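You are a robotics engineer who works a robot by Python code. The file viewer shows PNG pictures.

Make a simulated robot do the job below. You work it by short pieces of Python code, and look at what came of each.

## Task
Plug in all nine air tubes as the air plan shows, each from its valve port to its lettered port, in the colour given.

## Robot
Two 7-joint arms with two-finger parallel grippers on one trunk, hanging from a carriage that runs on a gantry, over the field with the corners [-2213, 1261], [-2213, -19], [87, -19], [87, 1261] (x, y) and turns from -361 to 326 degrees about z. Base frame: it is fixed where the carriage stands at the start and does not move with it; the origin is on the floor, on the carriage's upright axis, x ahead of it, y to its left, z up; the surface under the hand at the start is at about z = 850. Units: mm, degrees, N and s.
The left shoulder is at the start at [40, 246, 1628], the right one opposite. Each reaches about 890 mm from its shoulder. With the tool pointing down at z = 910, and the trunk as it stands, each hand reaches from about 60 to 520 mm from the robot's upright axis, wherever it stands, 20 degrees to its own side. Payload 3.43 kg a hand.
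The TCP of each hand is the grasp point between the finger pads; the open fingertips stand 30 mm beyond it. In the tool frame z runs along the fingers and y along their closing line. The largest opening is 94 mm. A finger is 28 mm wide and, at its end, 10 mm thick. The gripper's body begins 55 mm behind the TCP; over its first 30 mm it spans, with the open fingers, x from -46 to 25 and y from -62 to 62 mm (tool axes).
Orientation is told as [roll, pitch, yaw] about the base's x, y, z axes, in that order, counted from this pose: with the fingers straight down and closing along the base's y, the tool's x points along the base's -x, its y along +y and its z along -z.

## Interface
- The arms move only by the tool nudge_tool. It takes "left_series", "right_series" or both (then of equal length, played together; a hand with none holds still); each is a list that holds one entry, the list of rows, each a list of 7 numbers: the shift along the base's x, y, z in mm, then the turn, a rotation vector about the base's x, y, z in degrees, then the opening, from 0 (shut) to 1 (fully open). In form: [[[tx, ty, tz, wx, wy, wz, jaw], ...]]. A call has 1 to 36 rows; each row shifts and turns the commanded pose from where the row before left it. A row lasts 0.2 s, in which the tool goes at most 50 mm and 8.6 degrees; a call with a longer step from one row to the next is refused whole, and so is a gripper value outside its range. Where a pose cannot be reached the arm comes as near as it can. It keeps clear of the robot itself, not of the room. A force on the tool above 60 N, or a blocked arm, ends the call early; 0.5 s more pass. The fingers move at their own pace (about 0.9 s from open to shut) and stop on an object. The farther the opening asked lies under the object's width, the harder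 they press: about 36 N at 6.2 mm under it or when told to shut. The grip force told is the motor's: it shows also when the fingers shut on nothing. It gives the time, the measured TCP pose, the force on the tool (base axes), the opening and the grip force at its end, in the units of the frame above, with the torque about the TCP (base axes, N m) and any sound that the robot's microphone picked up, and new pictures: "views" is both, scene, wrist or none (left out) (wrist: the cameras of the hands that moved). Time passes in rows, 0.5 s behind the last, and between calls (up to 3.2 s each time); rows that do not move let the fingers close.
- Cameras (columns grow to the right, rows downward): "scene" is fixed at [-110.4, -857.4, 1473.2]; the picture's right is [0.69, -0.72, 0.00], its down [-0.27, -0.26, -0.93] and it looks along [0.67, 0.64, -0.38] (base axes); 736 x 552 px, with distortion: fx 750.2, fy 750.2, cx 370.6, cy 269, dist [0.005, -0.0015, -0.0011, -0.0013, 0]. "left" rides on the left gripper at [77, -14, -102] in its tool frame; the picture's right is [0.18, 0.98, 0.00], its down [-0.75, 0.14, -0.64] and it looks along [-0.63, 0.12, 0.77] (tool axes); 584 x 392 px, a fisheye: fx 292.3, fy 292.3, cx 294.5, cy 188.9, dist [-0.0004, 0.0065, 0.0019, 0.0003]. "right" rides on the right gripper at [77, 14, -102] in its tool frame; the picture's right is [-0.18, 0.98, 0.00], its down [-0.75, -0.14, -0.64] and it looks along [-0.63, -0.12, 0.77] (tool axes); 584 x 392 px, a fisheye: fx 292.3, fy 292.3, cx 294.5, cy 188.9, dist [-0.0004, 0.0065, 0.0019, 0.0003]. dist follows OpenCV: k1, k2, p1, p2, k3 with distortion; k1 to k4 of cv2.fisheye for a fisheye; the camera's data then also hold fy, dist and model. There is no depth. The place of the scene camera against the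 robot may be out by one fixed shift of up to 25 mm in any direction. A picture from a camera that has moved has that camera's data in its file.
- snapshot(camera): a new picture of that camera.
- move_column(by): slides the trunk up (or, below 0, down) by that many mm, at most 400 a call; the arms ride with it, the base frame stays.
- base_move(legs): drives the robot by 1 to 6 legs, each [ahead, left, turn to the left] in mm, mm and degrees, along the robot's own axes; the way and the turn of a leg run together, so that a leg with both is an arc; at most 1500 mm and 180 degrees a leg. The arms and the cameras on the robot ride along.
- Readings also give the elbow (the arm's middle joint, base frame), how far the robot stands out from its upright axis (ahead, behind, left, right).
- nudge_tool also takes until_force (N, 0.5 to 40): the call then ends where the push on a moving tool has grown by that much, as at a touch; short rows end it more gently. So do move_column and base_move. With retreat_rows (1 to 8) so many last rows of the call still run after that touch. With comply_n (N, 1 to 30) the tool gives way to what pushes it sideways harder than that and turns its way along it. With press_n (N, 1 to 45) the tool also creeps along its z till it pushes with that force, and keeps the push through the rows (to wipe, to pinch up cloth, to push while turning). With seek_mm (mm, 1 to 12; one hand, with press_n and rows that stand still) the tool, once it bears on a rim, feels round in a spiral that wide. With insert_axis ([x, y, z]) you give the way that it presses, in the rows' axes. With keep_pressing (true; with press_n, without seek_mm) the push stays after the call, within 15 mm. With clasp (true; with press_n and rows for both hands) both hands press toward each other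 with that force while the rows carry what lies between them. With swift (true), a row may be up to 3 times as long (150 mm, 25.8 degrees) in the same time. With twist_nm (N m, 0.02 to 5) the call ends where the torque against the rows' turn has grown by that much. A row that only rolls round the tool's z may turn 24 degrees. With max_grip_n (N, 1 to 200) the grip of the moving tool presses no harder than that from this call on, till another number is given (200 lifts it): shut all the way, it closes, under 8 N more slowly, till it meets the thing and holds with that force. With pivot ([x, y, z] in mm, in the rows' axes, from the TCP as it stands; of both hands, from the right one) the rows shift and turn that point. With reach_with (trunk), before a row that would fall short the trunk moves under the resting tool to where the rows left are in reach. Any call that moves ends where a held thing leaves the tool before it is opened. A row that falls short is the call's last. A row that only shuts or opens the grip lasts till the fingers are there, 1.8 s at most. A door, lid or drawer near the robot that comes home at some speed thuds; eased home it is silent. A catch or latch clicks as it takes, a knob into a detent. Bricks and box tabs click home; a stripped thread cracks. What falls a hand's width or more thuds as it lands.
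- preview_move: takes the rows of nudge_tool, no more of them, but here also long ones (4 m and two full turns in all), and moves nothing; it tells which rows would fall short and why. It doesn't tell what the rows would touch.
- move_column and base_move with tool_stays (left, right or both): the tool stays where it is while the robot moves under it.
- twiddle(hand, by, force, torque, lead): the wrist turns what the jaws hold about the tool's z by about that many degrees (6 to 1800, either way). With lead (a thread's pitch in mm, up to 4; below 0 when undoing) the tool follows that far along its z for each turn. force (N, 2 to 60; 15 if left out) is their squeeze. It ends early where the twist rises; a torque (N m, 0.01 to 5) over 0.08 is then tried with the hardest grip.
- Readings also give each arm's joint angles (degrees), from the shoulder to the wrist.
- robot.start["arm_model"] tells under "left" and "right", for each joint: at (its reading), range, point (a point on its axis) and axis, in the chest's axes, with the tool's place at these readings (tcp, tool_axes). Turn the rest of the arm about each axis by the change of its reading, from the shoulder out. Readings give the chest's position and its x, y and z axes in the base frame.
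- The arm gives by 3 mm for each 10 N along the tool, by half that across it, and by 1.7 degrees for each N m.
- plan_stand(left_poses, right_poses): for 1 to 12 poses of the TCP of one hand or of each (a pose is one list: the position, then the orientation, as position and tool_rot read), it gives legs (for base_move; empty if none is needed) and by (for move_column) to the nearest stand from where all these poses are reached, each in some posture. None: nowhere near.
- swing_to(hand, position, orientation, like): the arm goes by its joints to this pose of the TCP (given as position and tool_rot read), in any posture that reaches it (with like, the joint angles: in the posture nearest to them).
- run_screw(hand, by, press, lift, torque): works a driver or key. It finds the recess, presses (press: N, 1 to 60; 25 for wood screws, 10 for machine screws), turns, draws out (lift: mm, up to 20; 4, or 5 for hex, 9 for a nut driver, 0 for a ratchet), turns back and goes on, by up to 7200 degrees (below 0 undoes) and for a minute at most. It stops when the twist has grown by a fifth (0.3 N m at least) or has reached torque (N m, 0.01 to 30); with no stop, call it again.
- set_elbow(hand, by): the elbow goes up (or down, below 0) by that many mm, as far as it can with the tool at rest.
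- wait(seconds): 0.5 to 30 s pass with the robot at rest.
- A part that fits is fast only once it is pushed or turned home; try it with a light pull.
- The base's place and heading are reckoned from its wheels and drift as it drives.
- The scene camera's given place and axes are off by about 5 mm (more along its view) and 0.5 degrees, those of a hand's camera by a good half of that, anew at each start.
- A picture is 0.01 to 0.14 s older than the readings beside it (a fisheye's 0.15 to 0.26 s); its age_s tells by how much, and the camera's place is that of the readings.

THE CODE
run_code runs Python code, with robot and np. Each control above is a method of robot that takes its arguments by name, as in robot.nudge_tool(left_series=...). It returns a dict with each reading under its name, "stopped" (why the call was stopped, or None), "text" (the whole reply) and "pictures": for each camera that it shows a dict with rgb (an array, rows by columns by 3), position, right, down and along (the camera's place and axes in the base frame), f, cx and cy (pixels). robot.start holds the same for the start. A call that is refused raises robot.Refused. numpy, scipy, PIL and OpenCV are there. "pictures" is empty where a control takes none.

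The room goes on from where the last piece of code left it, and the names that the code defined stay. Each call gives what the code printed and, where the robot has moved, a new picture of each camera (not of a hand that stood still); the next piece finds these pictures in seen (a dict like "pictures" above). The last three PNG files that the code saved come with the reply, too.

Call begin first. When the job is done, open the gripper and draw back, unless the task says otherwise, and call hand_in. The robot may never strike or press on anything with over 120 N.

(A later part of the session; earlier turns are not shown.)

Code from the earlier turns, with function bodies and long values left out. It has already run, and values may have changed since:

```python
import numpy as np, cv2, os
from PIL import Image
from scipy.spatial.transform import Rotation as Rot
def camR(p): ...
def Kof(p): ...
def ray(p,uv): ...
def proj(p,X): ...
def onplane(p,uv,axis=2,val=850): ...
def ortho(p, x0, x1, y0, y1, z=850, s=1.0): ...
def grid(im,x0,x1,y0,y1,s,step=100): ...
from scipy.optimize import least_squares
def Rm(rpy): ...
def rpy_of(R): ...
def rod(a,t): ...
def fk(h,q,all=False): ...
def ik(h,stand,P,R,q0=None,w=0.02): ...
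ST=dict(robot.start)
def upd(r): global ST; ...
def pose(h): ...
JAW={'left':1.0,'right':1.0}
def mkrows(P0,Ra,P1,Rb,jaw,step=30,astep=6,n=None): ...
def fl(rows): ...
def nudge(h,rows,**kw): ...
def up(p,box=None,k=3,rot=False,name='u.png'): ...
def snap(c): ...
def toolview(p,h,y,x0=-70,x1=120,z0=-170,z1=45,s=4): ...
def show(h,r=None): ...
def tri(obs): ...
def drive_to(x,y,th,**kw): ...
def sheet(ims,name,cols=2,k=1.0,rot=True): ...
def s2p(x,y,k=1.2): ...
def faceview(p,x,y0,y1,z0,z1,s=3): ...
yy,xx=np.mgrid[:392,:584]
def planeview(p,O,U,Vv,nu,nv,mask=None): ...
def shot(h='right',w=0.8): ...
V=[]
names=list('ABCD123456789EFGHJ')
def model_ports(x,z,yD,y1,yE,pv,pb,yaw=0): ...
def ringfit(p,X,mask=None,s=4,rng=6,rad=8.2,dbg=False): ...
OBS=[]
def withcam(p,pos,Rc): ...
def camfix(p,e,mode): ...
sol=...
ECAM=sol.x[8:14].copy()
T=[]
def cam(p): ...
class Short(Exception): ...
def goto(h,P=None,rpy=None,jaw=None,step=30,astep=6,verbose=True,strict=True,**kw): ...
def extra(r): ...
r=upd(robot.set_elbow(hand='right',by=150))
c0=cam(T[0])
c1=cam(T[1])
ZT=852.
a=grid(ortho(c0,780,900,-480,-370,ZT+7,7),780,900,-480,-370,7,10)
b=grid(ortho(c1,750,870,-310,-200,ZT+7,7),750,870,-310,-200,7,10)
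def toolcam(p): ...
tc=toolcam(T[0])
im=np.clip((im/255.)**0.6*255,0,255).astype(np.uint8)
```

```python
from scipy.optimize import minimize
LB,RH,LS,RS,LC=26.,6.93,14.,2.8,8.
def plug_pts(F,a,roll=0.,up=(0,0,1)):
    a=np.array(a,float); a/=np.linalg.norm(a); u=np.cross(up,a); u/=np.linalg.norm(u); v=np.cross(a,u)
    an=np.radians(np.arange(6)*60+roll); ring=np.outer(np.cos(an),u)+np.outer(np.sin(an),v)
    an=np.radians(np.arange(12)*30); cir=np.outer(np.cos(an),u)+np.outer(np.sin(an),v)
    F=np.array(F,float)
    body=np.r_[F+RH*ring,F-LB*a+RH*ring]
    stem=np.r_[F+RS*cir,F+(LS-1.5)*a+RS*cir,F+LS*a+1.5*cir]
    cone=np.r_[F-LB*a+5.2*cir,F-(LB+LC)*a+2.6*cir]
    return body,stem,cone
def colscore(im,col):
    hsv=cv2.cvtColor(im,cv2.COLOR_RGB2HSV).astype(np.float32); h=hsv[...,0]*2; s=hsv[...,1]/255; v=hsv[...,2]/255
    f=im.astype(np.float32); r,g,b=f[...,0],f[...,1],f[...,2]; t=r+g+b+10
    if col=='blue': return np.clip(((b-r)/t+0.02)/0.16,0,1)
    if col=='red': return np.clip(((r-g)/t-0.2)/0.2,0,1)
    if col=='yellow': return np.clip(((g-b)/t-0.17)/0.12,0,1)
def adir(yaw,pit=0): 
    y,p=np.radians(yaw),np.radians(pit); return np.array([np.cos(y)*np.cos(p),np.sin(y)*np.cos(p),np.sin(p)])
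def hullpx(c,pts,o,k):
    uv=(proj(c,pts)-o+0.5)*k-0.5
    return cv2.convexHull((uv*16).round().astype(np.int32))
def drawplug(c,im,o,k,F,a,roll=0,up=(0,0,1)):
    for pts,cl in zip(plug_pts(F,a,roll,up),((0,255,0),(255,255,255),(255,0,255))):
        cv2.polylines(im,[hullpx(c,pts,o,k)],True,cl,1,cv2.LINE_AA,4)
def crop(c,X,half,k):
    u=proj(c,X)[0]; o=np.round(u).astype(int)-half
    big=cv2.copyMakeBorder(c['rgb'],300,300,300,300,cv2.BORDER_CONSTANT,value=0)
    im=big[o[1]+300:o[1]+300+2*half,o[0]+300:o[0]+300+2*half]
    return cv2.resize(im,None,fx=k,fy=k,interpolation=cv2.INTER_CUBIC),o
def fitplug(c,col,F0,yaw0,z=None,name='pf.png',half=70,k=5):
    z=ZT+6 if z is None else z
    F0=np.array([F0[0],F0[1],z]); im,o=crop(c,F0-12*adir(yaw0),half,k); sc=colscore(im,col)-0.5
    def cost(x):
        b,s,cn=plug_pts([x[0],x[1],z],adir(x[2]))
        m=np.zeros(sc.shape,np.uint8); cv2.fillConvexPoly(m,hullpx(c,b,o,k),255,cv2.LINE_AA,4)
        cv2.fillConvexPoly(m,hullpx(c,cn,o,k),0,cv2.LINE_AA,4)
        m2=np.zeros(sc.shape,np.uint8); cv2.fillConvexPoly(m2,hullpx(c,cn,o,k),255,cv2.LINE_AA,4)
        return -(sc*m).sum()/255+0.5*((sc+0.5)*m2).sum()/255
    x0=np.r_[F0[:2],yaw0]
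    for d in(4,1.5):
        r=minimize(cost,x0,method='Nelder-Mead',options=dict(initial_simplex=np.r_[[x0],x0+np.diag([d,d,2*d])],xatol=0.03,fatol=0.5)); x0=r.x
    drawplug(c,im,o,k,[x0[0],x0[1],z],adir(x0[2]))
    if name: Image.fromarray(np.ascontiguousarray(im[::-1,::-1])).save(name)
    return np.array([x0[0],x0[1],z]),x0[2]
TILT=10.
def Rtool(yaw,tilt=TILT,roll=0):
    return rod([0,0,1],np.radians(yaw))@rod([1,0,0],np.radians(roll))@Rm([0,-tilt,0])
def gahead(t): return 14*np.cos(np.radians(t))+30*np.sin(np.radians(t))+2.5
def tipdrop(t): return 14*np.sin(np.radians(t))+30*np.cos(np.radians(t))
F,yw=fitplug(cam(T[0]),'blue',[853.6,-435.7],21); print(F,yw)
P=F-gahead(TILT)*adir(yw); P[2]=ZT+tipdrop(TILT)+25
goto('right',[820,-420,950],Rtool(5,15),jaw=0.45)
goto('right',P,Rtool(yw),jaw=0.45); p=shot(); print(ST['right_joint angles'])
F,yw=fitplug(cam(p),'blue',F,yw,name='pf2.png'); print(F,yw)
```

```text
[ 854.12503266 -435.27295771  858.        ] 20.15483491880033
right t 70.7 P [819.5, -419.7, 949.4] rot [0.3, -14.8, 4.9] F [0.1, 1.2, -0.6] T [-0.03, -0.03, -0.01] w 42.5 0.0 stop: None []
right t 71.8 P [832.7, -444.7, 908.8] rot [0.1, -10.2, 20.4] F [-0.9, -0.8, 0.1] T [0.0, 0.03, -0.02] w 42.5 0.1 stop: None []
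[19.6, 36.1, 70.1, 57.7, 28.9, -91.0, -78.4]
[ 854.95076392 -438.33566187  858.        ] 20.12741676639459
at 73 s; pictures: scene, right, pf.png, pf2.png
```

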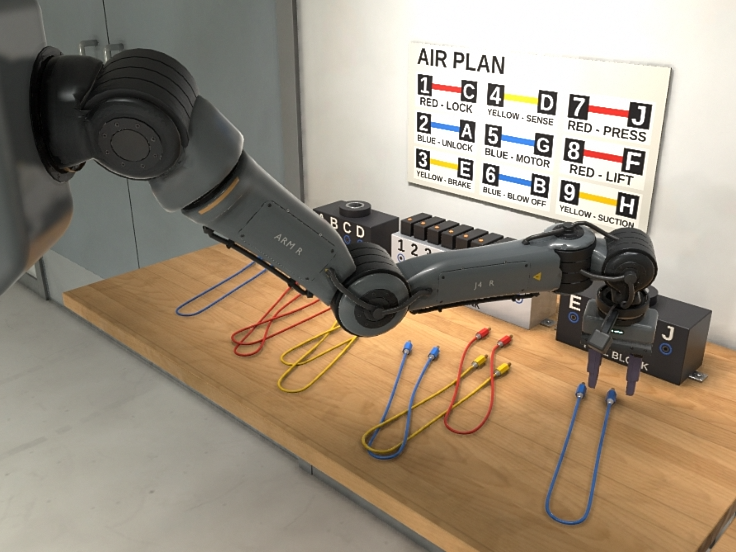

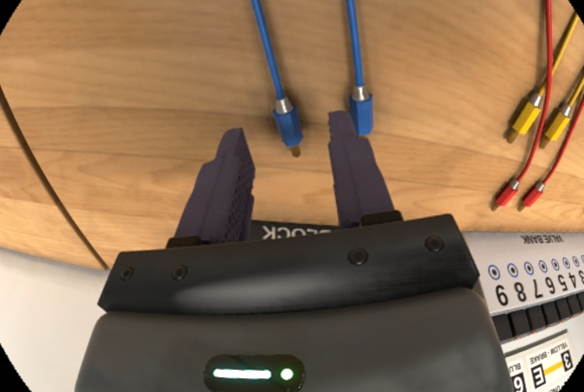

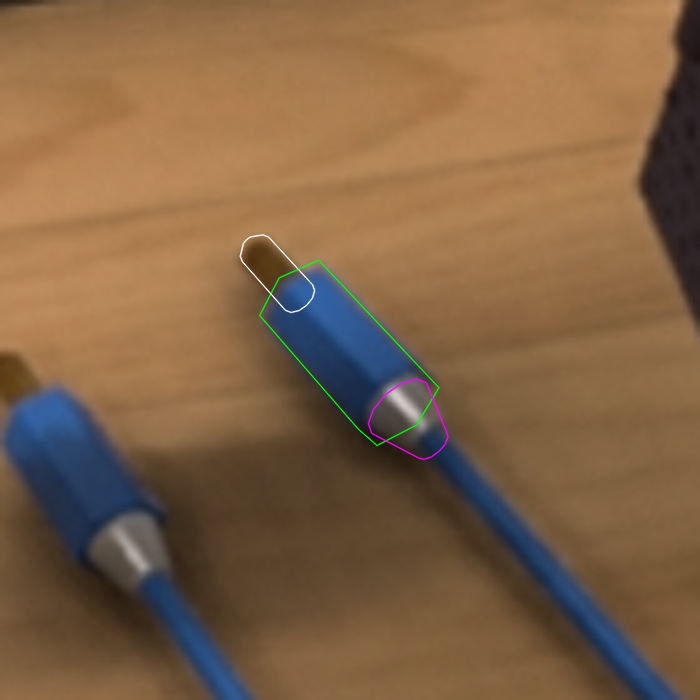

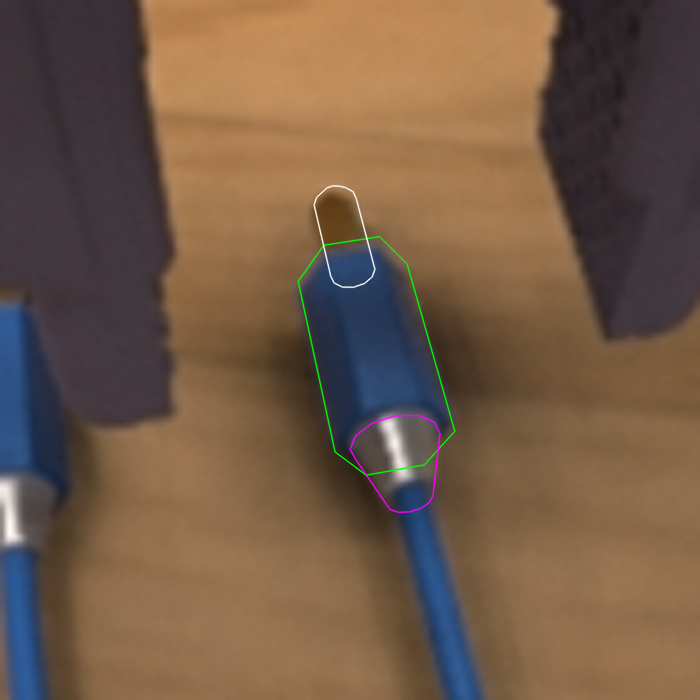

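```python
def rel(h,d,w=(0,0,0),n=1,jaw=None,hold=0,**kw):
    j=JAW[h] if jaw is None else jaw
    rows=[[*(np.array(d,float)/n),*(np.array(w,float)/n),j] for _ in range(n)]+[[0,0,0,0,0,0,j]]*hold
    return nudge(h,rows,**kw)
H='right'
P=F-gahead(TILT)*adir(yw); P[2]=ZT+tipdrop(TILT)+8
goto(H,P,Rtool(yw),jaw=0.27,step=10); p=shot()
F,yw=fitplug(cam(p),'blue',F,yw,name='pf.png'); print(F,yw,(F-p['P'])@p['R'])
r=rel(H,[0,0,-14],n=10,until_force=3); show(H)
p=shot(); show(H)
F,yw=fitplug(cam(p),'blue',F,yw,name='pf2.png'); print(F,yw,(F-p['P'])@p['R'])
```

```text
right t 73.5 P [835.6, -444.7, 891.5] rot [0.0, -10.1, 19.9] F [0.6, 0.8, -0.8] T [-0.01, 0.01, -0.03] w 25.6 0.1 stop: None []
[ 855.82820761 -436.06452794  858.        ] 21.229695250529836 [-15.7701417    1.01246806  36.83640526]
right t 76.6 P [835.2, -443.6, 882.2] rot [0.0, -10.1, 19.9] F [0.1, 0.1, 1.0] T [0.01, 0.05, 0.0] w 25.6 0.0 stop: stopped in row 9 (right hand): the force on the tool changed by as much as was asked; the commanded pose now lies on the row's line, as far along as the tool got ["stopped in row 9 (right hand): the force on the tool changed by as much as was asked; the commanded pose now lies on the row's line, as far along as the tool got"]
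right t 77.4 P [836.0, -443.2, 880.8] rot [0.0, -10.1, 19.9] F [0.7, 0.3, 0.5] T [0.03, 0.0, 0.0] w 25.6 0.3 stop: None []
[ 854.85965967 -437.34147613  858.        ] 19.171877874878447 [-15.42355881  -0.91074204  25.9062434 ]
at 77 s; pictures: scene, right, pf.png, pf2.png
```

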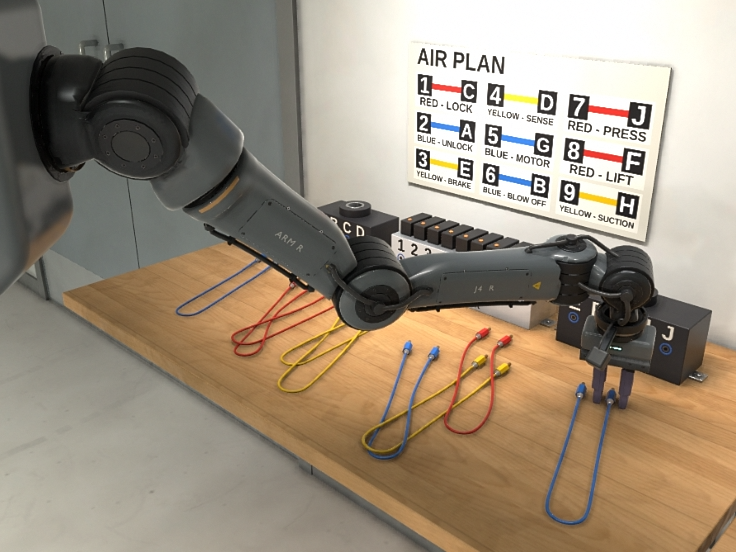

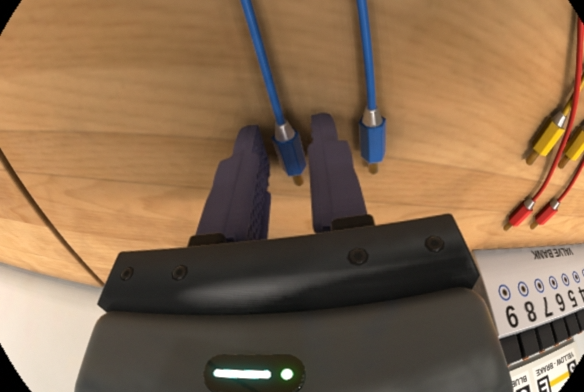

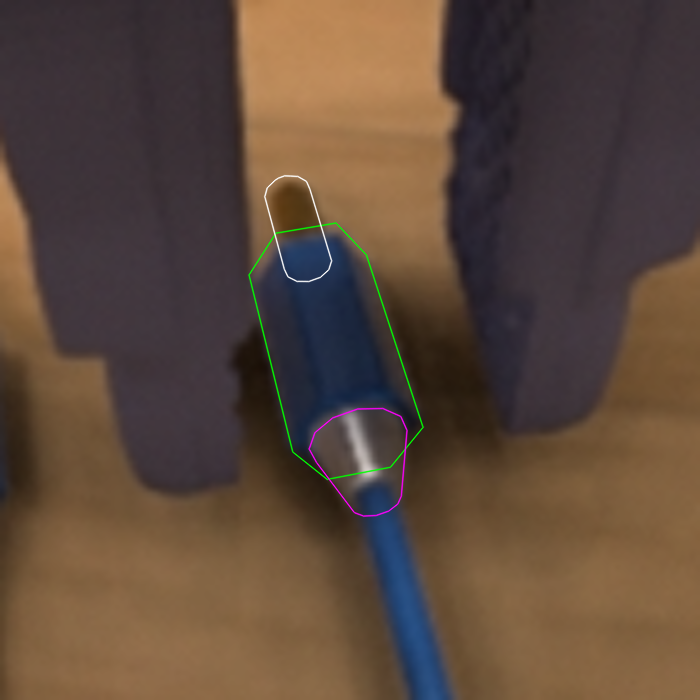

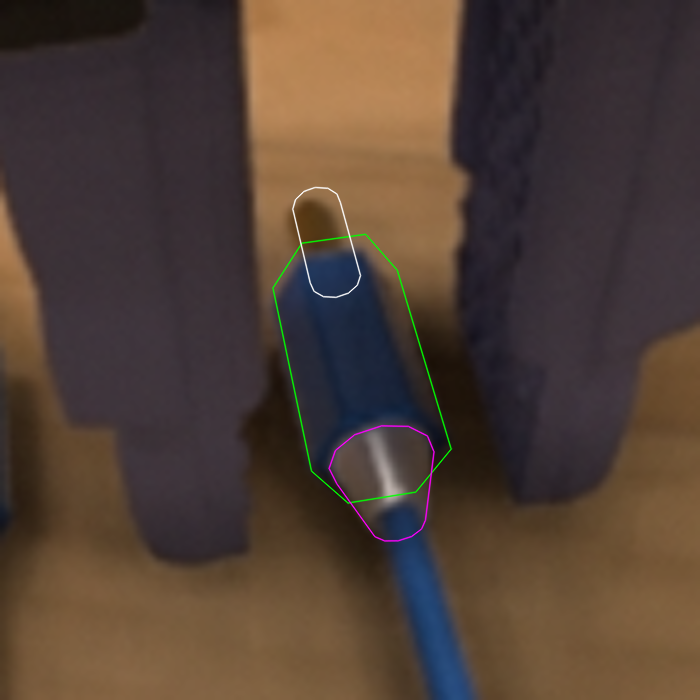

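```python
ZT=850.; LB,RH,LS,RS,LC=24.,6.93,14.,2.8,7.
F,yw=fitplug(cam(T[0]),'blue',F,yw,name='pf.png'); print(F,yw)
F,yw=fitplug(cam(p),'blue',F,yw,name=None); print(F,yw,(F-p['P'])@p['R'])
rel(H,[0,0,0.7]); show(H)
r=rel(H,[0,0,0],jaw=0.0); show(H)
pg=shot(); show(H)
r=rel(H,[0,0,40],n=4); show(H)
ph=shot(); show(H)
def cr(p,box=(235,85,355,225),k=5): return cv2.resize(p['rgb'][box[1]:box[3],box[0]:box[2]],None,fx=k,fy=k,interpolation=cv2.INTER_CUBIC)
sheet([cr(p),cr(pg),cr(ph)],'c.png',3)
```

```text
[ 854.50915436 -435.97211906  856.        ] 21.237126563821977
[ 854.54647722 -437.00794108  856.        ] 20.905000856062095 [-14.89467633  -0.49052209  27.84351659]
right t 77.7 P [836.0, -443.2, 880.8] rot [0.0, -10.1, 19.9] F [0.3, 0.3, 0.4] T [-0.03, 0.02, 0.02] w 25.6 0.0 stop: None []
right t 78.5 P [834.8, -443.9, 882.4] rot [0.0, -10.1, 19.9] F [0.2, 0.5, 0.3] T [0.03, 0.01, 0.01] w 12.5 35.8 stop: None []
right t 79.3 P [834.9, -443.8, 882.4] rot [0.0, -10.1, 19.9] F [-0.1, -0.4, -0.3] T [0.0, -0.01, 0.03] w 12.5 36.0 stop: None []
right t 81.1 P [835.3, -445.3, 921.8] rot [0.0, -10.1, 19.9] F [-0.1, -0.5, 0.7] T [-0.03, 0.01, -0.02] w 12.5 36.0 stop: None []
right t 81.9 P [835.4, -445.3, 921.8] rot [0.0, -10.1, 19.9] F [0.3, 0.3, 0.0] T [0.0, -0.02, 0.0] w 12.5 36.2 stop: None []
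at 82 s; pictures: scene, right, pf.png, c.png
```

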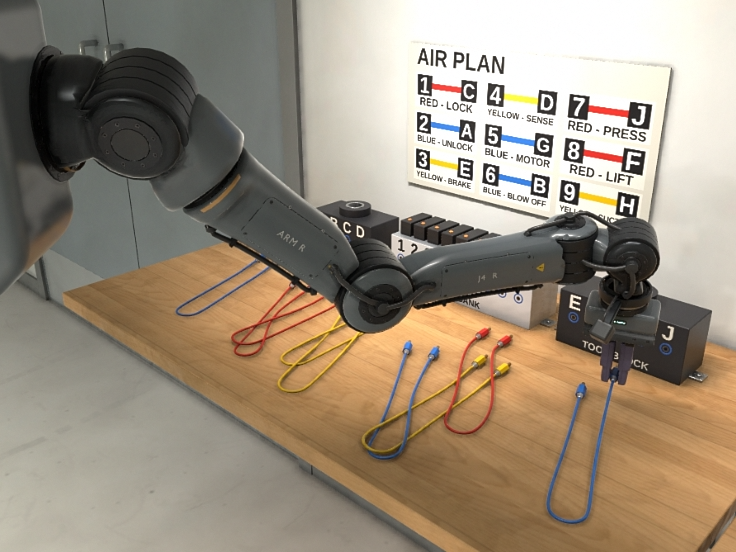

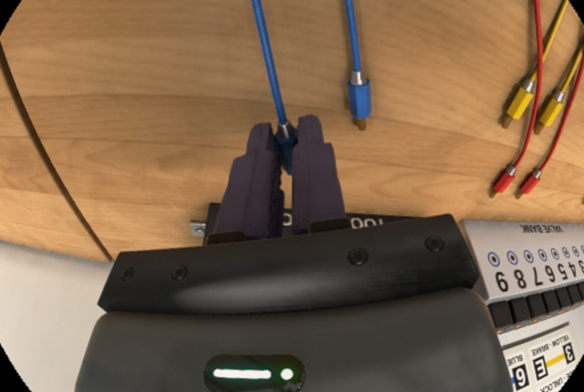

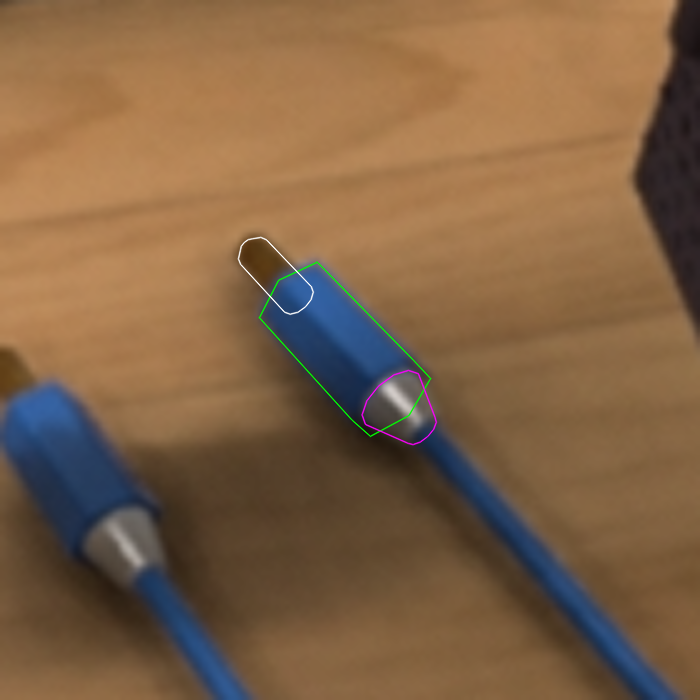

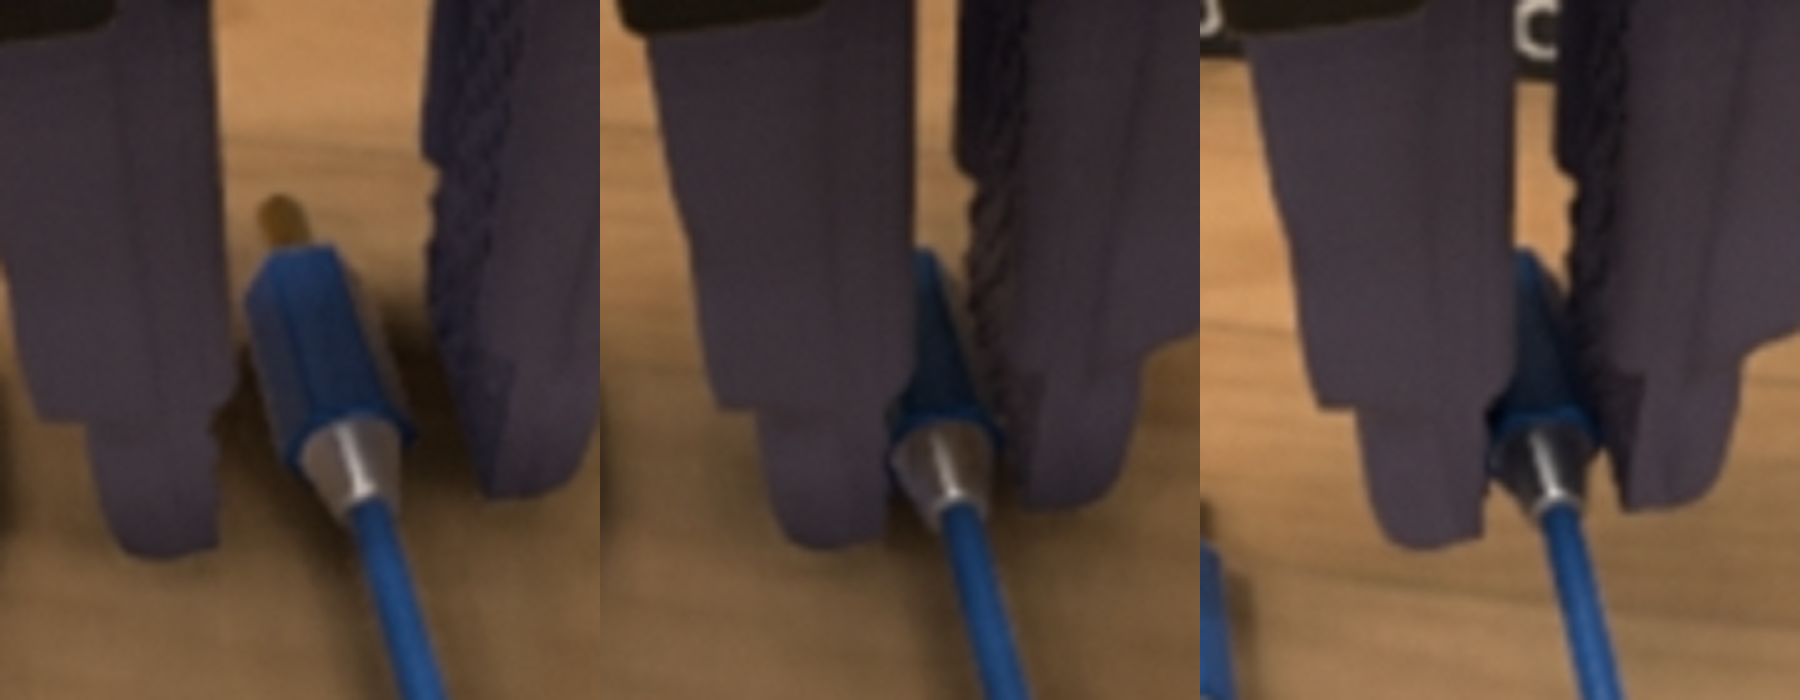

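```python
def c2p(x,y,box=(235,85,355,225),k=5): return np.array([box[2]-1-((x+0.5)/k-0.5),box[3]-1-((y+0.5)/k-0.5)])
def g2p(x,y): return np.array([(x+560+0.5)/4-0.5,(y+320+0.5)/4-0.5])
FO=[(25.6,1,14,c2p(218,546)),(25.6,-1,14,c2p(487,496)),(12.5,1,14,c2p(283,535)),(12.5,-1,14,c2p(422,513)),(93.9,1,14,g2p(958,105)),(93.9,-1,14,g2p(226,230)),(93.9,1,-14,g2p(964,288)),(93.9,-1,-14,g2p(293,383))]
def f(a):
    c=withcam(tc,a[:3],camR(tc))
    return np.concatenate([proj(c,[x,sg*(w/2+a[3]),30])[0]-uv for w,sg,x,uv in FO])
so=least_squares(f,np.r_[tc['position'],1.]); print(so.x,np.round(so.fun,1))
def gmask(w):
    m=np.full((392,584),255,np.uint8)
    cv2.fillPoly(m,[np.array([[60,392],[92,300],[112,246],[300,228],[456,208],[484,270],[492,290],[530,392]])],0)
    for sg in(-1,1):
        for (y0,y1,z0,z1,xx_) in((0,13,0,31,15),(-0.5,21,-40,8,16),(-0.5,24,-55,-30,18)):
            pts=np.array([[x,sg*(w/2+y),z] for x in(-xx_,xx_) for y in(y0,y1) for z in(z0,z1)])
            cv2.fillConvexPoly(m,cv2.convexHull(proj(tc,pts).round().astype(np.int32)),0)
    m[np.hypot(xx-294.5,yy-188.9)>300]=0; m[:3]=0; m[:,:3]=0; m[:,-3:]=0
    return m
sheet([ph['rgb']//2+(gmask(12.5)[...,None]//2),T[0]['rgb']//2+(gmask(93.9)[...,None]//2)],'m.png',2,1.3)
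```

```text
[  77.01382617   17.72252047 -101.82648633    1.05827128] [ 0.4 -0.3 -0.  -0.9  0.3 -0.4 -0.5  0.2 -0.5 -0.3  0.1 -0.3 -0.4  0.3
  0.6  2. ]
at 82 s; pictures: m.png
```

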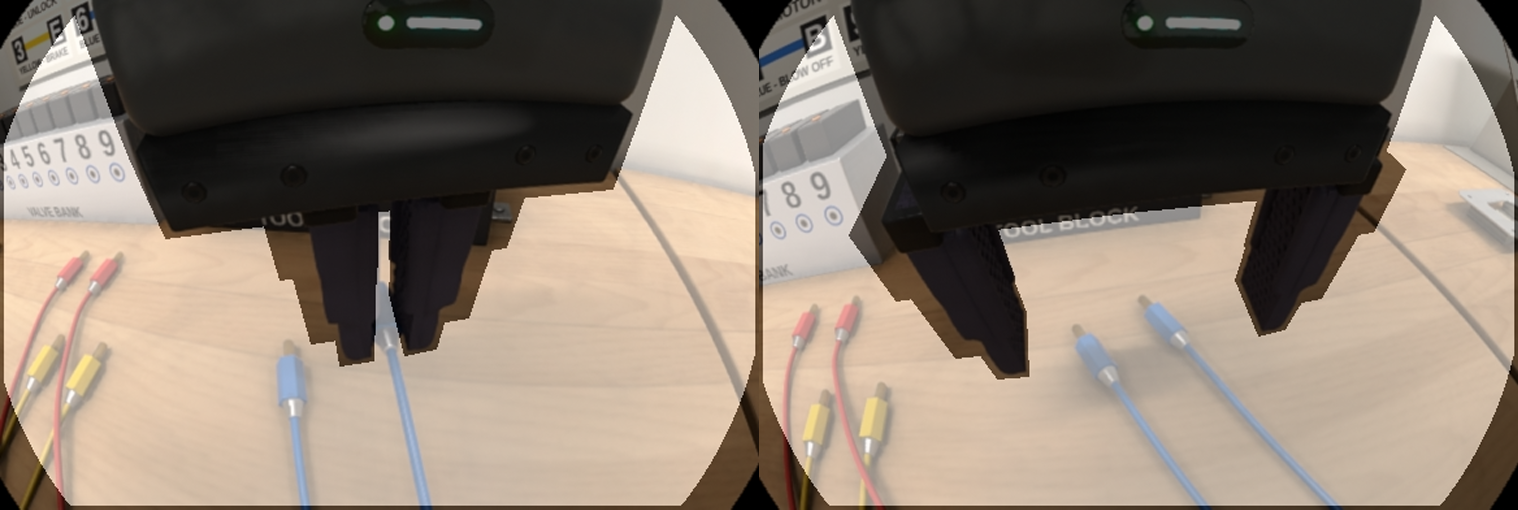

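```python
CT=so.x[:3].copy(); CR=camR(tc).copy()
def cam(p): return withcam(p,p['P']+p['R']@CT,CR@p['R'].T)
tc=withcam(tc,CT,CR)
def gmask(w):
    m=np.full((392,584),255,np.uint8)
    cv2.fillPoly(m,[np.array([[60,392],[92,300],[112,248],[300,231],[456,210],[484,270],[492,290],[530,392]])],0)
    for sg in(-1,1):
        for (y0,y1,z0,z1,xx_) in((0,11,0,31,15),(-0.5,15.5,-50,8,15.5),(-0.5,18,-58,-42,17)):
            pts=np.array([[x,sg*(w/2+y),z] for x in(-xx_,xx_) for y in(y0,y1) for z in(z0,z1)])
            cv2.fillConvexPoly(m,cv2.convexHull(proj(tc,pts).round().astype(np.int32)),0)
    m[np.hypot(xx-294.5,yy-188.9)>300]=0; m[:3]=0; m[:,:3]=0; m[:,-3:]=0
    return m
def f(a):
    PP=model_ports(*a[:5],35,40,a[5]); cams=[cam(p) for p in V]
    return np.concatenate([proj(cams[vi],PP[n])[0]-uv for vi,n,uv in OBS])
sol2=least_squares(f,np.r_[955,904,192,77,-310,0]); print(sol2.x,np.sqrt(np.mean(sol2.fun**2)))
PORT=model_ports(*sol2.x[:5],35,40,0)
OFF=np.zeros(3)   # world(ports) = base reading + OFF, learnt from pictures
def refine(p,obs,off0=None):
    # obs: list of (X world, uv). returns corrected picture (P,R in port frame)
    off0=OFF if off0 is None else off0
    def mk(a):
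        q=dict(p); q['P']=p['P']+off0+a[:3]; q['R']=Rot.from_rotvec(np.radians(a[3:6])).as_matrix()@p['R']; return q
    X=np.array([o[0] for o in obs]); U=np.array([o[1] for o in obs])
    def f(a): return np.r_[((proj(cam(mk(a)),X)-U)/0.3).ravel(),a[:3]/4,a[3]/0.3,a[4]/0.12,a[5]/0.5]
    s=least_squares(f,np.zeros(6),loss='soft_l1')
    return mk(s.x),s.x,np.abs(s.fun[:-6]*0.3).reshape(-1,2).max(1)
REF={}
SL=3.; LW,LZ0,LZ1=13,12,42
def labelpatch(c,n,mask,pad=0):
    X=PORT[n]; return planeview(c,X+[0,LW+pad,LZ1+pad],[0,-1/SL,0],[0,0,-1/SL],int((2*LW+2*pad)*SL)+1,int((LZ1-LZ0+2*pad)*SL)+1,mask)
def addrefs(p):
    mask=gmask(p['w']); q=dict(p); q['P']=p['P']+OFF; c=cam(q); obs=[]
    for n in names:
        if np.linalg.norm(PORT[n]-c['position'])>330: continue
        Xf,sc,vis=ringfit(c,PORT[n],mask)
        if Xf is not None and sc>0.75 and vis>0.9: obs.append((PORT[n],proj(c,Xf)[0],n))
    if len(obs)<3: return
    q,a,res=refine(p,obs); c=cam(q); print(np.round(a,2),len(obs),np.round(res.max(),2))
    for X,uv,n in obs:
        im,m=labelpatch(c,n,mask); d=np.linalg.norm(X-c['position']); d=d*d/(X[0]-c['position'][0])
        if m.min()>0 and (n not in REF or d<REF[n][1]): REF[n]=(cv2.cvtColor(im,cv2.COLOR_RGB2GRAY),d)
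for p_ in V: addrefs(p_)
print({n:round(v[1]) for n,v in REF.items()})
Image.fromarray(np.hstack([REF[n][0] for n in names if n in REF])).save('ref.png')
# plug in hand
Ft=np.array([-14.9,0,27.8]); 
Rg=Rtool(0); Ft=Rg.T@np.array([19.5,0,-26.7]); print(Ft)
def tcp_for(n,gap,R,Ft):  # gap: stem tip to face
    return PORT[n]-[gap+LS,0,0]-R@Ft-OFF
P0,Ra=pose(H); Pt=tcp_for('G',12,Rg,Ft); print(Pt)
print(robot.preview_move(right_series=fl(mkrows(P0,Ra,Pt,Rg,0)+[[26,0,0,0,0,0,0]]))['text'])
```

```text
[ 9.54645199e+02  9.03900241e+02  1.96237291e+02  8.07485675e+01
 -3.09256718e+02 -8.18232574e-04] 0.4803596345346744
[ 0.13 -0.87 -0.6  -0.01  0.    0.13] 5 0.1
[ 0.85  0.13 -0.13 -0.01 -0.    0.11] 7 0.08
[ 0.08 -0.18 -0.49 -0.04  0.    0.1 ] 6 0.08
[-0.8   0.17  0.51 -0.04  0.    0.03] 5 0.03
[ 0.2   0.16  0.67  0.1  -0.    0.06] 8 0.13
[-0.51 -0.31 -0.26 -0.02  0.   -0.04] 7 0.04
[ 0.43 -0.58  0.42 -0.01 -0.    0.16] 7 0.08
[ 0.5   0.42  0.01 -0.14 -0.    0.05] 7 0.04
[ 0.45  0.   -0.18  0.05 -0.    0.14] 5 0.07
[ 0.15 -0.16  0.05 -0.14 -0.    0.05] 5 0.04
{'4': 247, '5': 246, '6': 258, 'C': 481, 'D': 328, '2': 273, '3': 276, '9': 450, '1': 470, '7': 277, '8': 289, 'E': 247, 'F': 250, 'J': 302, 'G': 263, 'H': 274}
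[-14.56734484   0.          29.68050647]
[ 909.14519926 -389.25671825  930.60024055]
every row is in reach
at 82 s; pictures: scene, ref.png
```

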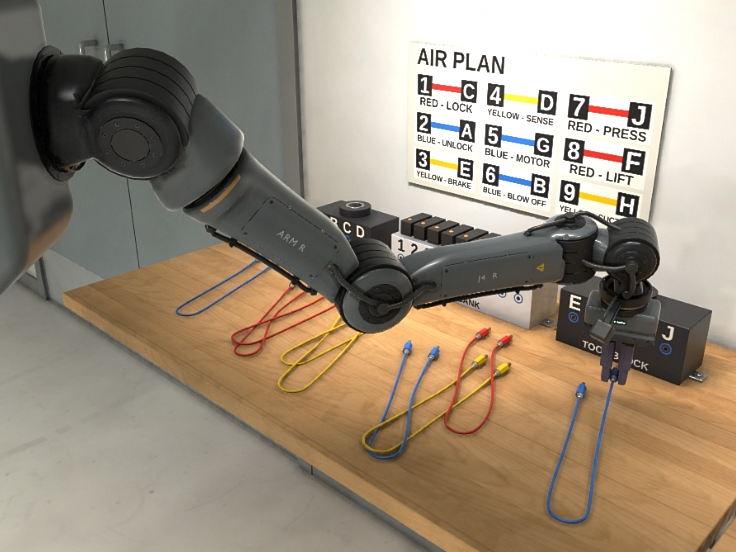

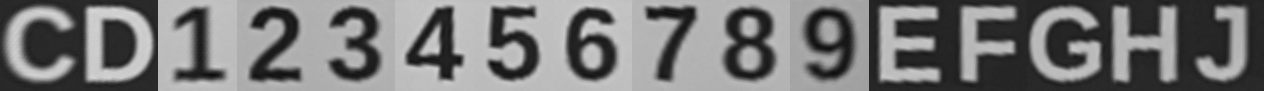

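```python
def labelfit(c,n,mask,pad=5):
    im,m=labelpatch(c,n,mask,pad); g=cv2.cvtColor(im,cv2.COLOR_RGB2GRAY).astype(np.float32); Tm=REF[n][0].astype(np.float32)
    M=(m>0).astype(np.float32); W=np.ones_like(Tm)
    cc=lambda a,t: cv2.matchTemplate(a.astype(np.float32),t.astype(np.float32),cv2.TM_CCORR)
    g=g-g.mean(); Tm=Tm-Tm.mean()
    N=cc(M,W)+1e-6; Sb=cc(g*M,W); St=cc(M,Tm); Sbb=cc(g*g*M,W); Stt=cc(M,Tm*Tm); Sbt=cc(g*M,Tm)
    ncc=(Sbt-Sb*St/N)/np.sqrt(np.maximum((Sbb-Sb**2/N)*(Stt-St**2/N),1e-3)); vis=N/W.sum(); ncc[vis<0.4]=-1
    i,j=np.unravel_index(np.argmax(ncc),ncc.shape)
    if i in(0,ncc.shape[0]-1) or j in(0,ncc.shape[1]-1): return None,0,0
    di=0.5*(ncc[i-1,j]-ncc[i+1,j])/(ncc[i-1,j]-2*ncc[i,j]+ncc[i+1,j]-1e-9); dj=0.5*(ncc[i,j-1]-ncc[i,j+1])/(ncc[i,j-1]-2*ncc[i,j]+ncc[i,j+1]-1e-9)
    return np.array([0,pad-(j+dj)/SL,pad-(i+di)/SL]),float(ncc[i,j]),float(vis[i,j])
FILLED={}
def locate(p,verbose=True,rmax=300):
    mask=gmask(p['w']); q=dict(p); q['P']=p['P']+OFF
    for it in range(2):
        c=cam(q); obs=[]
        for n in names:
            if np.linalg.norm(PORT[n]-c['position'])>rmax: continue
            if n not in FILLED:
                Xf,sc,vis=ringfit(c,PORT[n],mask,rng=7 if it==0 else 2.5)
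                if Xf is not None and sc>0.75 and vis>0.6: obs.append((PORT[n],proj(c,Xf)[0],'o'+n))
            if n in REF:
                d,sc,vis=labelfit(c,n,mask,7 if it==0 else 3)
                X=PORT[n]+[0,0,22]
                if d is not None and sc>0.88 and vis>0.5: obs.append((X,proj(c,X+d)[0],'L'+n))
        if len(obs)<2: print('locate: too few',[o[2] for o in obs]); return None
        q,a,res=refine(p,obs)
    if verbose: print('locate',np.round(a,2),' '.join(f'{o[2]}:{r:.1f}' for o,r in zip(obs,res)))
    q['a']=a; q['n']=len(obs)
    return q
def handview(q,Ft,at=None,box=(200,80,380,240),k=5,n=None):
    im=cv2.resize(q['rgb'][box[1]:box[3],box[0]:box[2]],None,fx=k,fy=k,interpolation=cv2.INTER_CUBIC)
    im=np.clip((im/255.)**0.75*255,0,255).astype(np.uint8)
    at=Rtool(0).T@[1,0,0] if at is None else at
    drawplug(tc,im,np.array(box[:2]),k,Ft,at,up=np.cross(at,[0,1,0]))
    if n:
        an=np.radians(np.arange(0,361,15)); c=cam(q)
        for rad in(8.2,3.3):
            cv2.polylines(im,[hullpx(c,PORT[n]+rad*np.c_[0*an,np.cos(an),np.sin(an)],np.array(box[:2]),k)],True,(255,255,0),1,cv2.LINE_AA,4)
    return im
goto(H,Pt+[-25,0,0],Rg,step=15); goto(H,Pt,Rg,step=10,until_force=6)
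p=shot(); q=locate(p); print(ST['right_joint angles'])
print('tip-port',q['P']+q['R']@Ft+LS*q['R']@Rg.T@[1,0,0]-PORT['G'],rpy_of(q['R']))
sheet([handview(q,Ft,n='G')],'c.png',1)
```

```text
right t 83.4 P [884.0, -388.8, 931.3] rot [-0.2, -9.8, -0.2] F [-0.3, -0.2, -1.0] T [-0.03, 0.01, -0.01] w 12.5 35.4 stop: None []
right t 84.8 P [908.2, -389.3, 931.5] rot [0.2, -10.1, 0.3] F [0.5, -0.5, -0.4] T [-0.03, -0.03, 0.0] w 12.5 35.9 stop: None []
locate [ 0.49 -0.58 -0.42 -0.01 -0.01  0.17] o9:0.0 L9:0.1 oE:0.1 LE:0.1 oF:0.0 oJ:0.0
[34.2, 42.1, 55.7, 41.2, 36.5, -81.7, -57.7]
tip-port [-12.90778582  -0.23467815   0.14197846] [  0.19333095 -10.10735761   0.47076527]
at 86 s; pictures: scene, right, c.png
```

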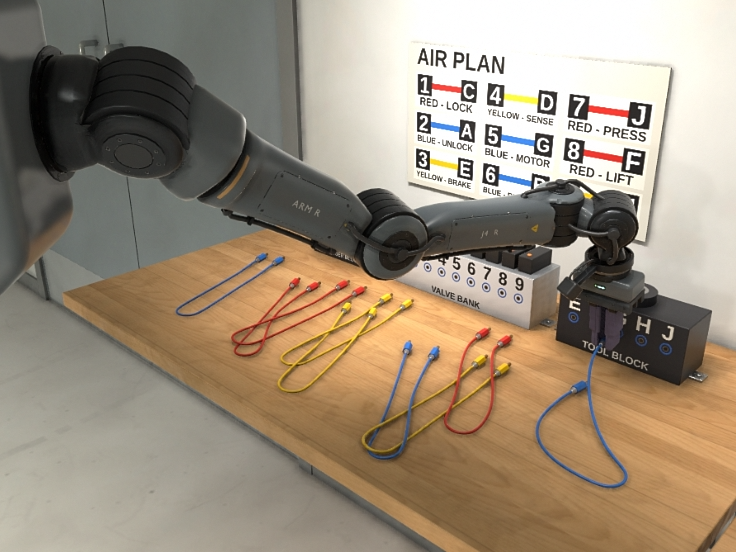

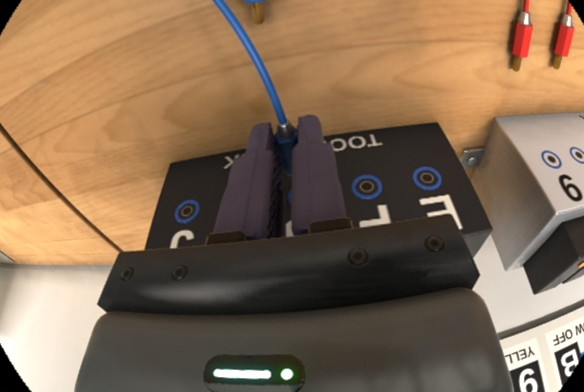

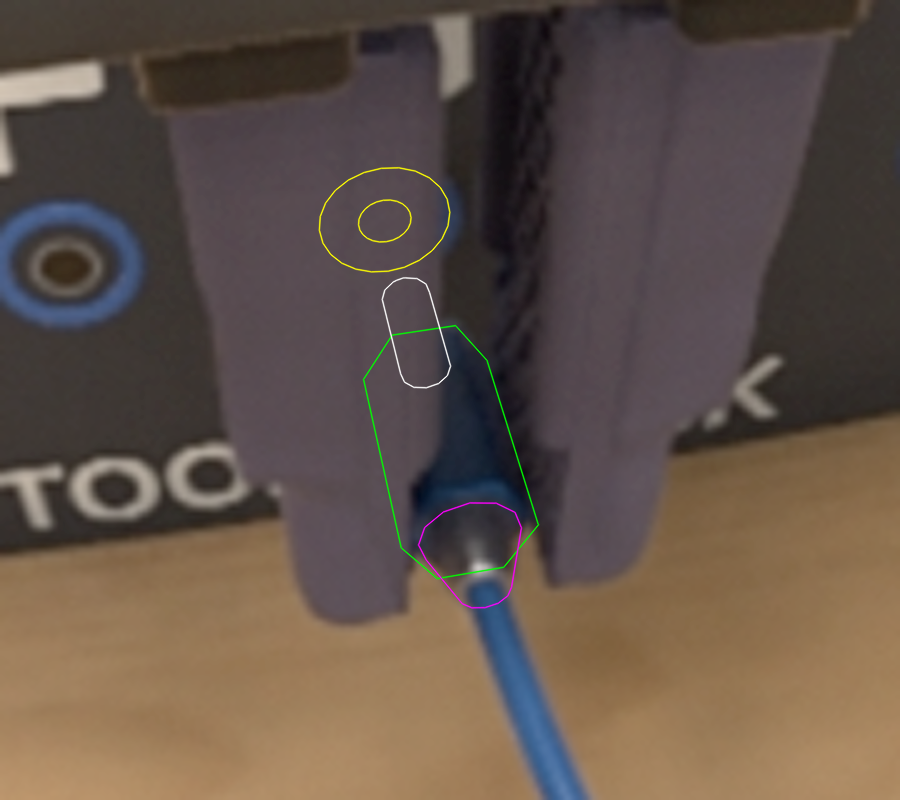

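```python
def tiperr(q,n,Ft,at=None):
    at=Rtool(0).T@[1,0,0] if at is None else at
    return q['P']+q['R']@(Ft+LS*at)-PORT[n]
rel(H,[8,0.2,-0.1],n=2); p=shot(); q=locate(p); print(tiperr(q,'G',Ft))
r=rel(H,[20,0,0],n=16,until_force=5); show(H)
p=shot(); show(H); q=locate(p); print(tiperr(q,'G',Ft))
sheet([handview(q,Ft,n='G')],'c.png',1)
```

```text
locate [ 0.73  0.15 -0.17 -0.01 -0.01  0.17] o9:0.1 L9:0.1 oE:0.0 LE:0.1 oF:0.0 LF:0.0 oJ:0.1 LJ:0.0
[-4.26390968  0.08780411 -0.20407445]
right t 88.7 P [922.6, -389.9, 930.7] rot [0.2, -10.1, 0.3] F [0.0, -0.1, -0.9] T [-0.03, 0.01, 0.02] w 12.5 36.4 stop: stopped in row 6 (right hand): the force on the tool changed by as much as was asked; the commanded pose now lies on the row's line, as far along as the tool got ["stopped in row 6 (right hand): the force on the tool changed by as much as was asked; the commanded pose now lies on the row's line, as far along as the tool got"]
right t 89.5 P [922.6, -389.9, 930.7] rot [0.2, -10.1, 0.3] F [0.3, 0.3, -0.3] T [-0.02, -0.03, 0.0] w 12.5 36.5 stop: None []
locate [-0.17  0.28  0.15 -0.   -0.01  0.17] o9:0.1 L9:0.1 oE:0.1 LE:0.1 oF:0.1 LF:0.1 oJ:0.1 LJ:0.0
[1.33971484 0.0269128  0.3166366 ]
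at 90 s; pictures: scene, right, c.png
```

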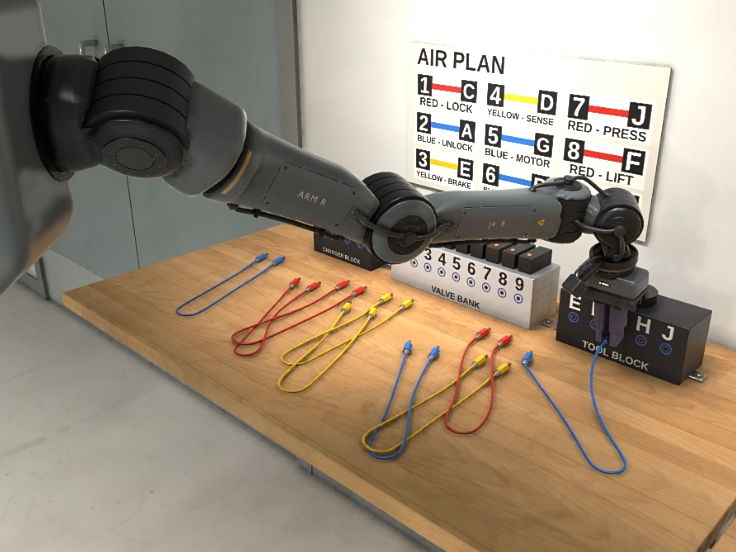

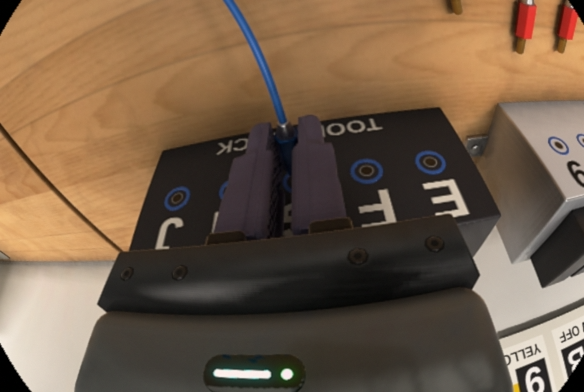

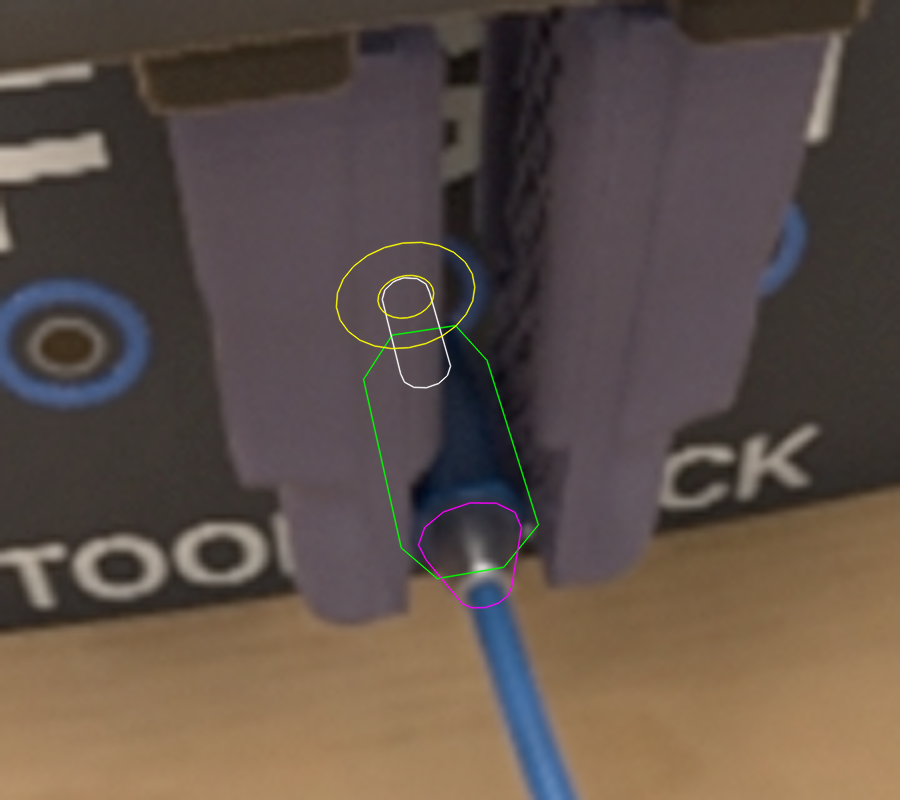

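```python
for i in range(3):
    r=rel(H,[0.8,0,0],hold=3); show(H)
    if abs(ST['right_contact_force'][0])>9: break
p=shot(); show(H); q=locate(p); print(tiperr(q,'G',Ft))
sheet([handview(q,Ft,n='G')],'c.png',1)
```

```text
right t 90.4 P [923.0, -390.1, 930.6] rot [0.3, -10.2, 0.4] F [-1.2, 2.3, 1.9] T [0.06, -0.04, 0.06] w 12.5 36.2 stop: None []
right t 91.3 P [923.1, -390.1, 930.6] rot [0.3, -10.2, 0.4] F [-2.2, 1.1, 2.8] T [0.05, -0.03, 0.07] w 12.5 36.0 stop: None []
right t 92.2 P [923.3, -389.3, 931.1] rot [0.3, -10.0, 0.4] F [-2.4, 1.7, 2.1] T [0.0, -0.02, 0.04] w 12.5 35.6 stop: None []
right t 93.0 P [923.3, -389.3, 931.1] rot [0.3, -10.0, 0.4] F [-2.7, 0.2, 1.2] T [0.03, -0.02, 0.04] w 12.5 36.1 stop: None []
locate [ 0.45 -0.44 -0.25  0.01 -0.01  0.12] o9:0.1 L9:0.1 oE:0.0 LE:0.1 oF:0.1 LF:0.1 oJ:0.1 LJ:0.0
[ 2.60586571 -0.00417133  0.25360098]
at 93 s; pictures: scene, c.png
```

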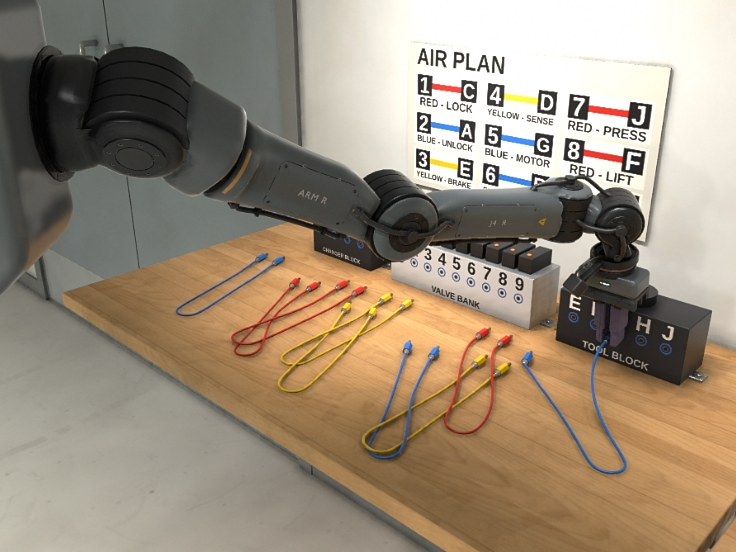

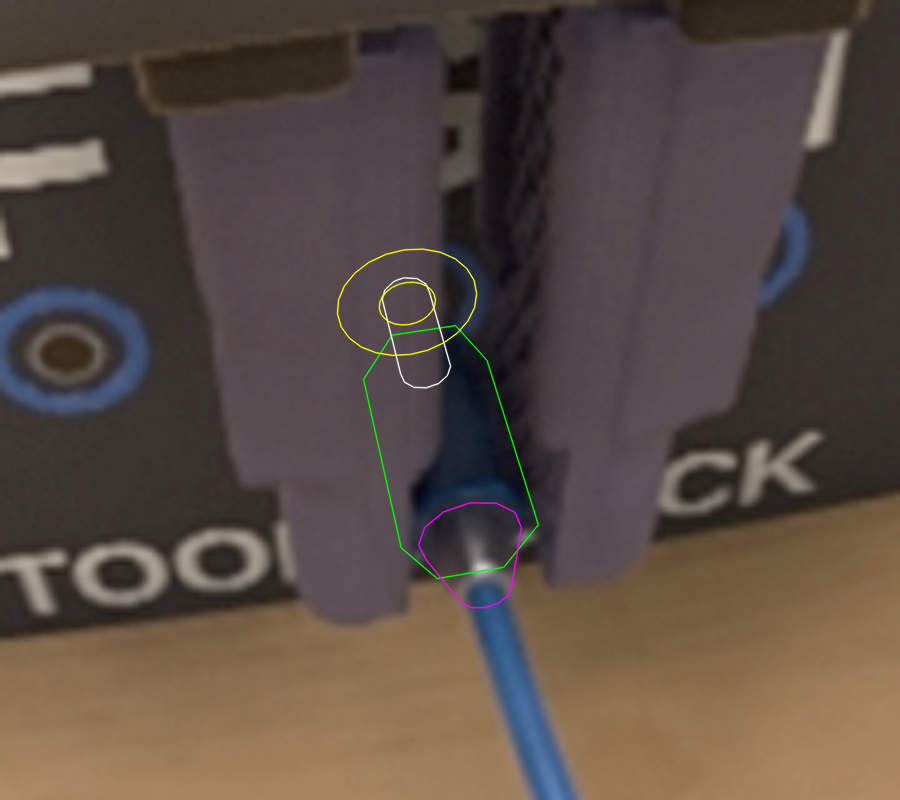

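```python
rel(H,[0,0,0.3])
for i in range(9):
    r=rel(H,[1.5,0,0],hold=3); show(H)
    if abs(ST['right_contact_force'][0])>20: break
p=shot(); show(H); q=locate(p); print(tiperr(q,'G',Ft))
sheet([handview(q,Ft,n='G')],'c.png',1)
```

```text
right t 94.2 P [923.8, -388.5, 931.1] rot [0.4, -10.0, 0.4] F [-4.3, 1.4, 2.4] T [0.03, 0.01, 0.07] w 12.5 35.9 stop: None []
right t 95.1 P [926.4, -389.9, 931.8] rot [0.3, -9.9, 0.4] F [-2.2, 0.8, 1.4] T [0.03, 0.0, -0.03] w 12.5 36.1 stop: None []
right t 96.0 P [926.6, -389.3, 931.9] rot [0.4, -10.0, 0.6] F [-3.3, 1.5, 2.3] T [0.03, 0.03, 0.04] w 12.5 35.7 stop: None []
right t 96.9 P [927.2, -389.1, 931.1] rot [0.3, -9.9, 0.4] F [-7.1, 1.8, 3.1] T [0.03, 0.05, 0.04] w 12.5 35.7 stop: None []
right t 97.8 P [928.2, -389.8, 931.1] rot [0.3, -9.8, 0.5] F [-8.0, 2.3, 4.9] T [0.1, 0.07, 0.04] w 12.5 36.1 stop: None []
right t 98.7 P [929.9, -389.7, 931.8] rot [0.3, -9.8, 0.5] F [-11.0, 0.3, 5.3] T [0.03, 0.1, 0.02] w 12.5 35.9 stop: None []
right t 99.6 P [931.5, -389.2, 931.1] rot [0.3, -9.6, 0.4] F [-8.6, 0.8, 4.0] T [0.02, 0.09, 0.07] w 12.5 36.1 stop: None ['heard: snap']
right t 100.5 P [933.8, -389.3, 931.5] rot [0.4, -9.6, 0.3] F [-9.0, 0.7, 3.4] T [0.05, 0.11, 0.04] w 12.5 36.1 stop: None []
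right t 101.4 P [934.2, -389.5, 931.5] rot [0.7, -9.5, 0.4] F [-16.0, 2.6, 10.4] T [0.08, 0.14, 0.08] w 12.5 35.3 stop: None []
right t 102.2 P [934.2, -389.4, 931.5] rot [0.7, -9.5, 0.4] F [-16.4, 2.6, 10.0] T [0.12, 0.19, 0.05] w 12.5 36.0 stop: None []
locate [-0.21 -0.36 -0.55 -0.12 -0.   -0.03] o9:0.0 oE:0.1 LE:0.1 oF:0.1 LF:0.0 oJ:0.0 LJ:0.0
[12.61284063  0.04454908  0.06373869]
at 102 s; pictures: scene, right, c.png
```

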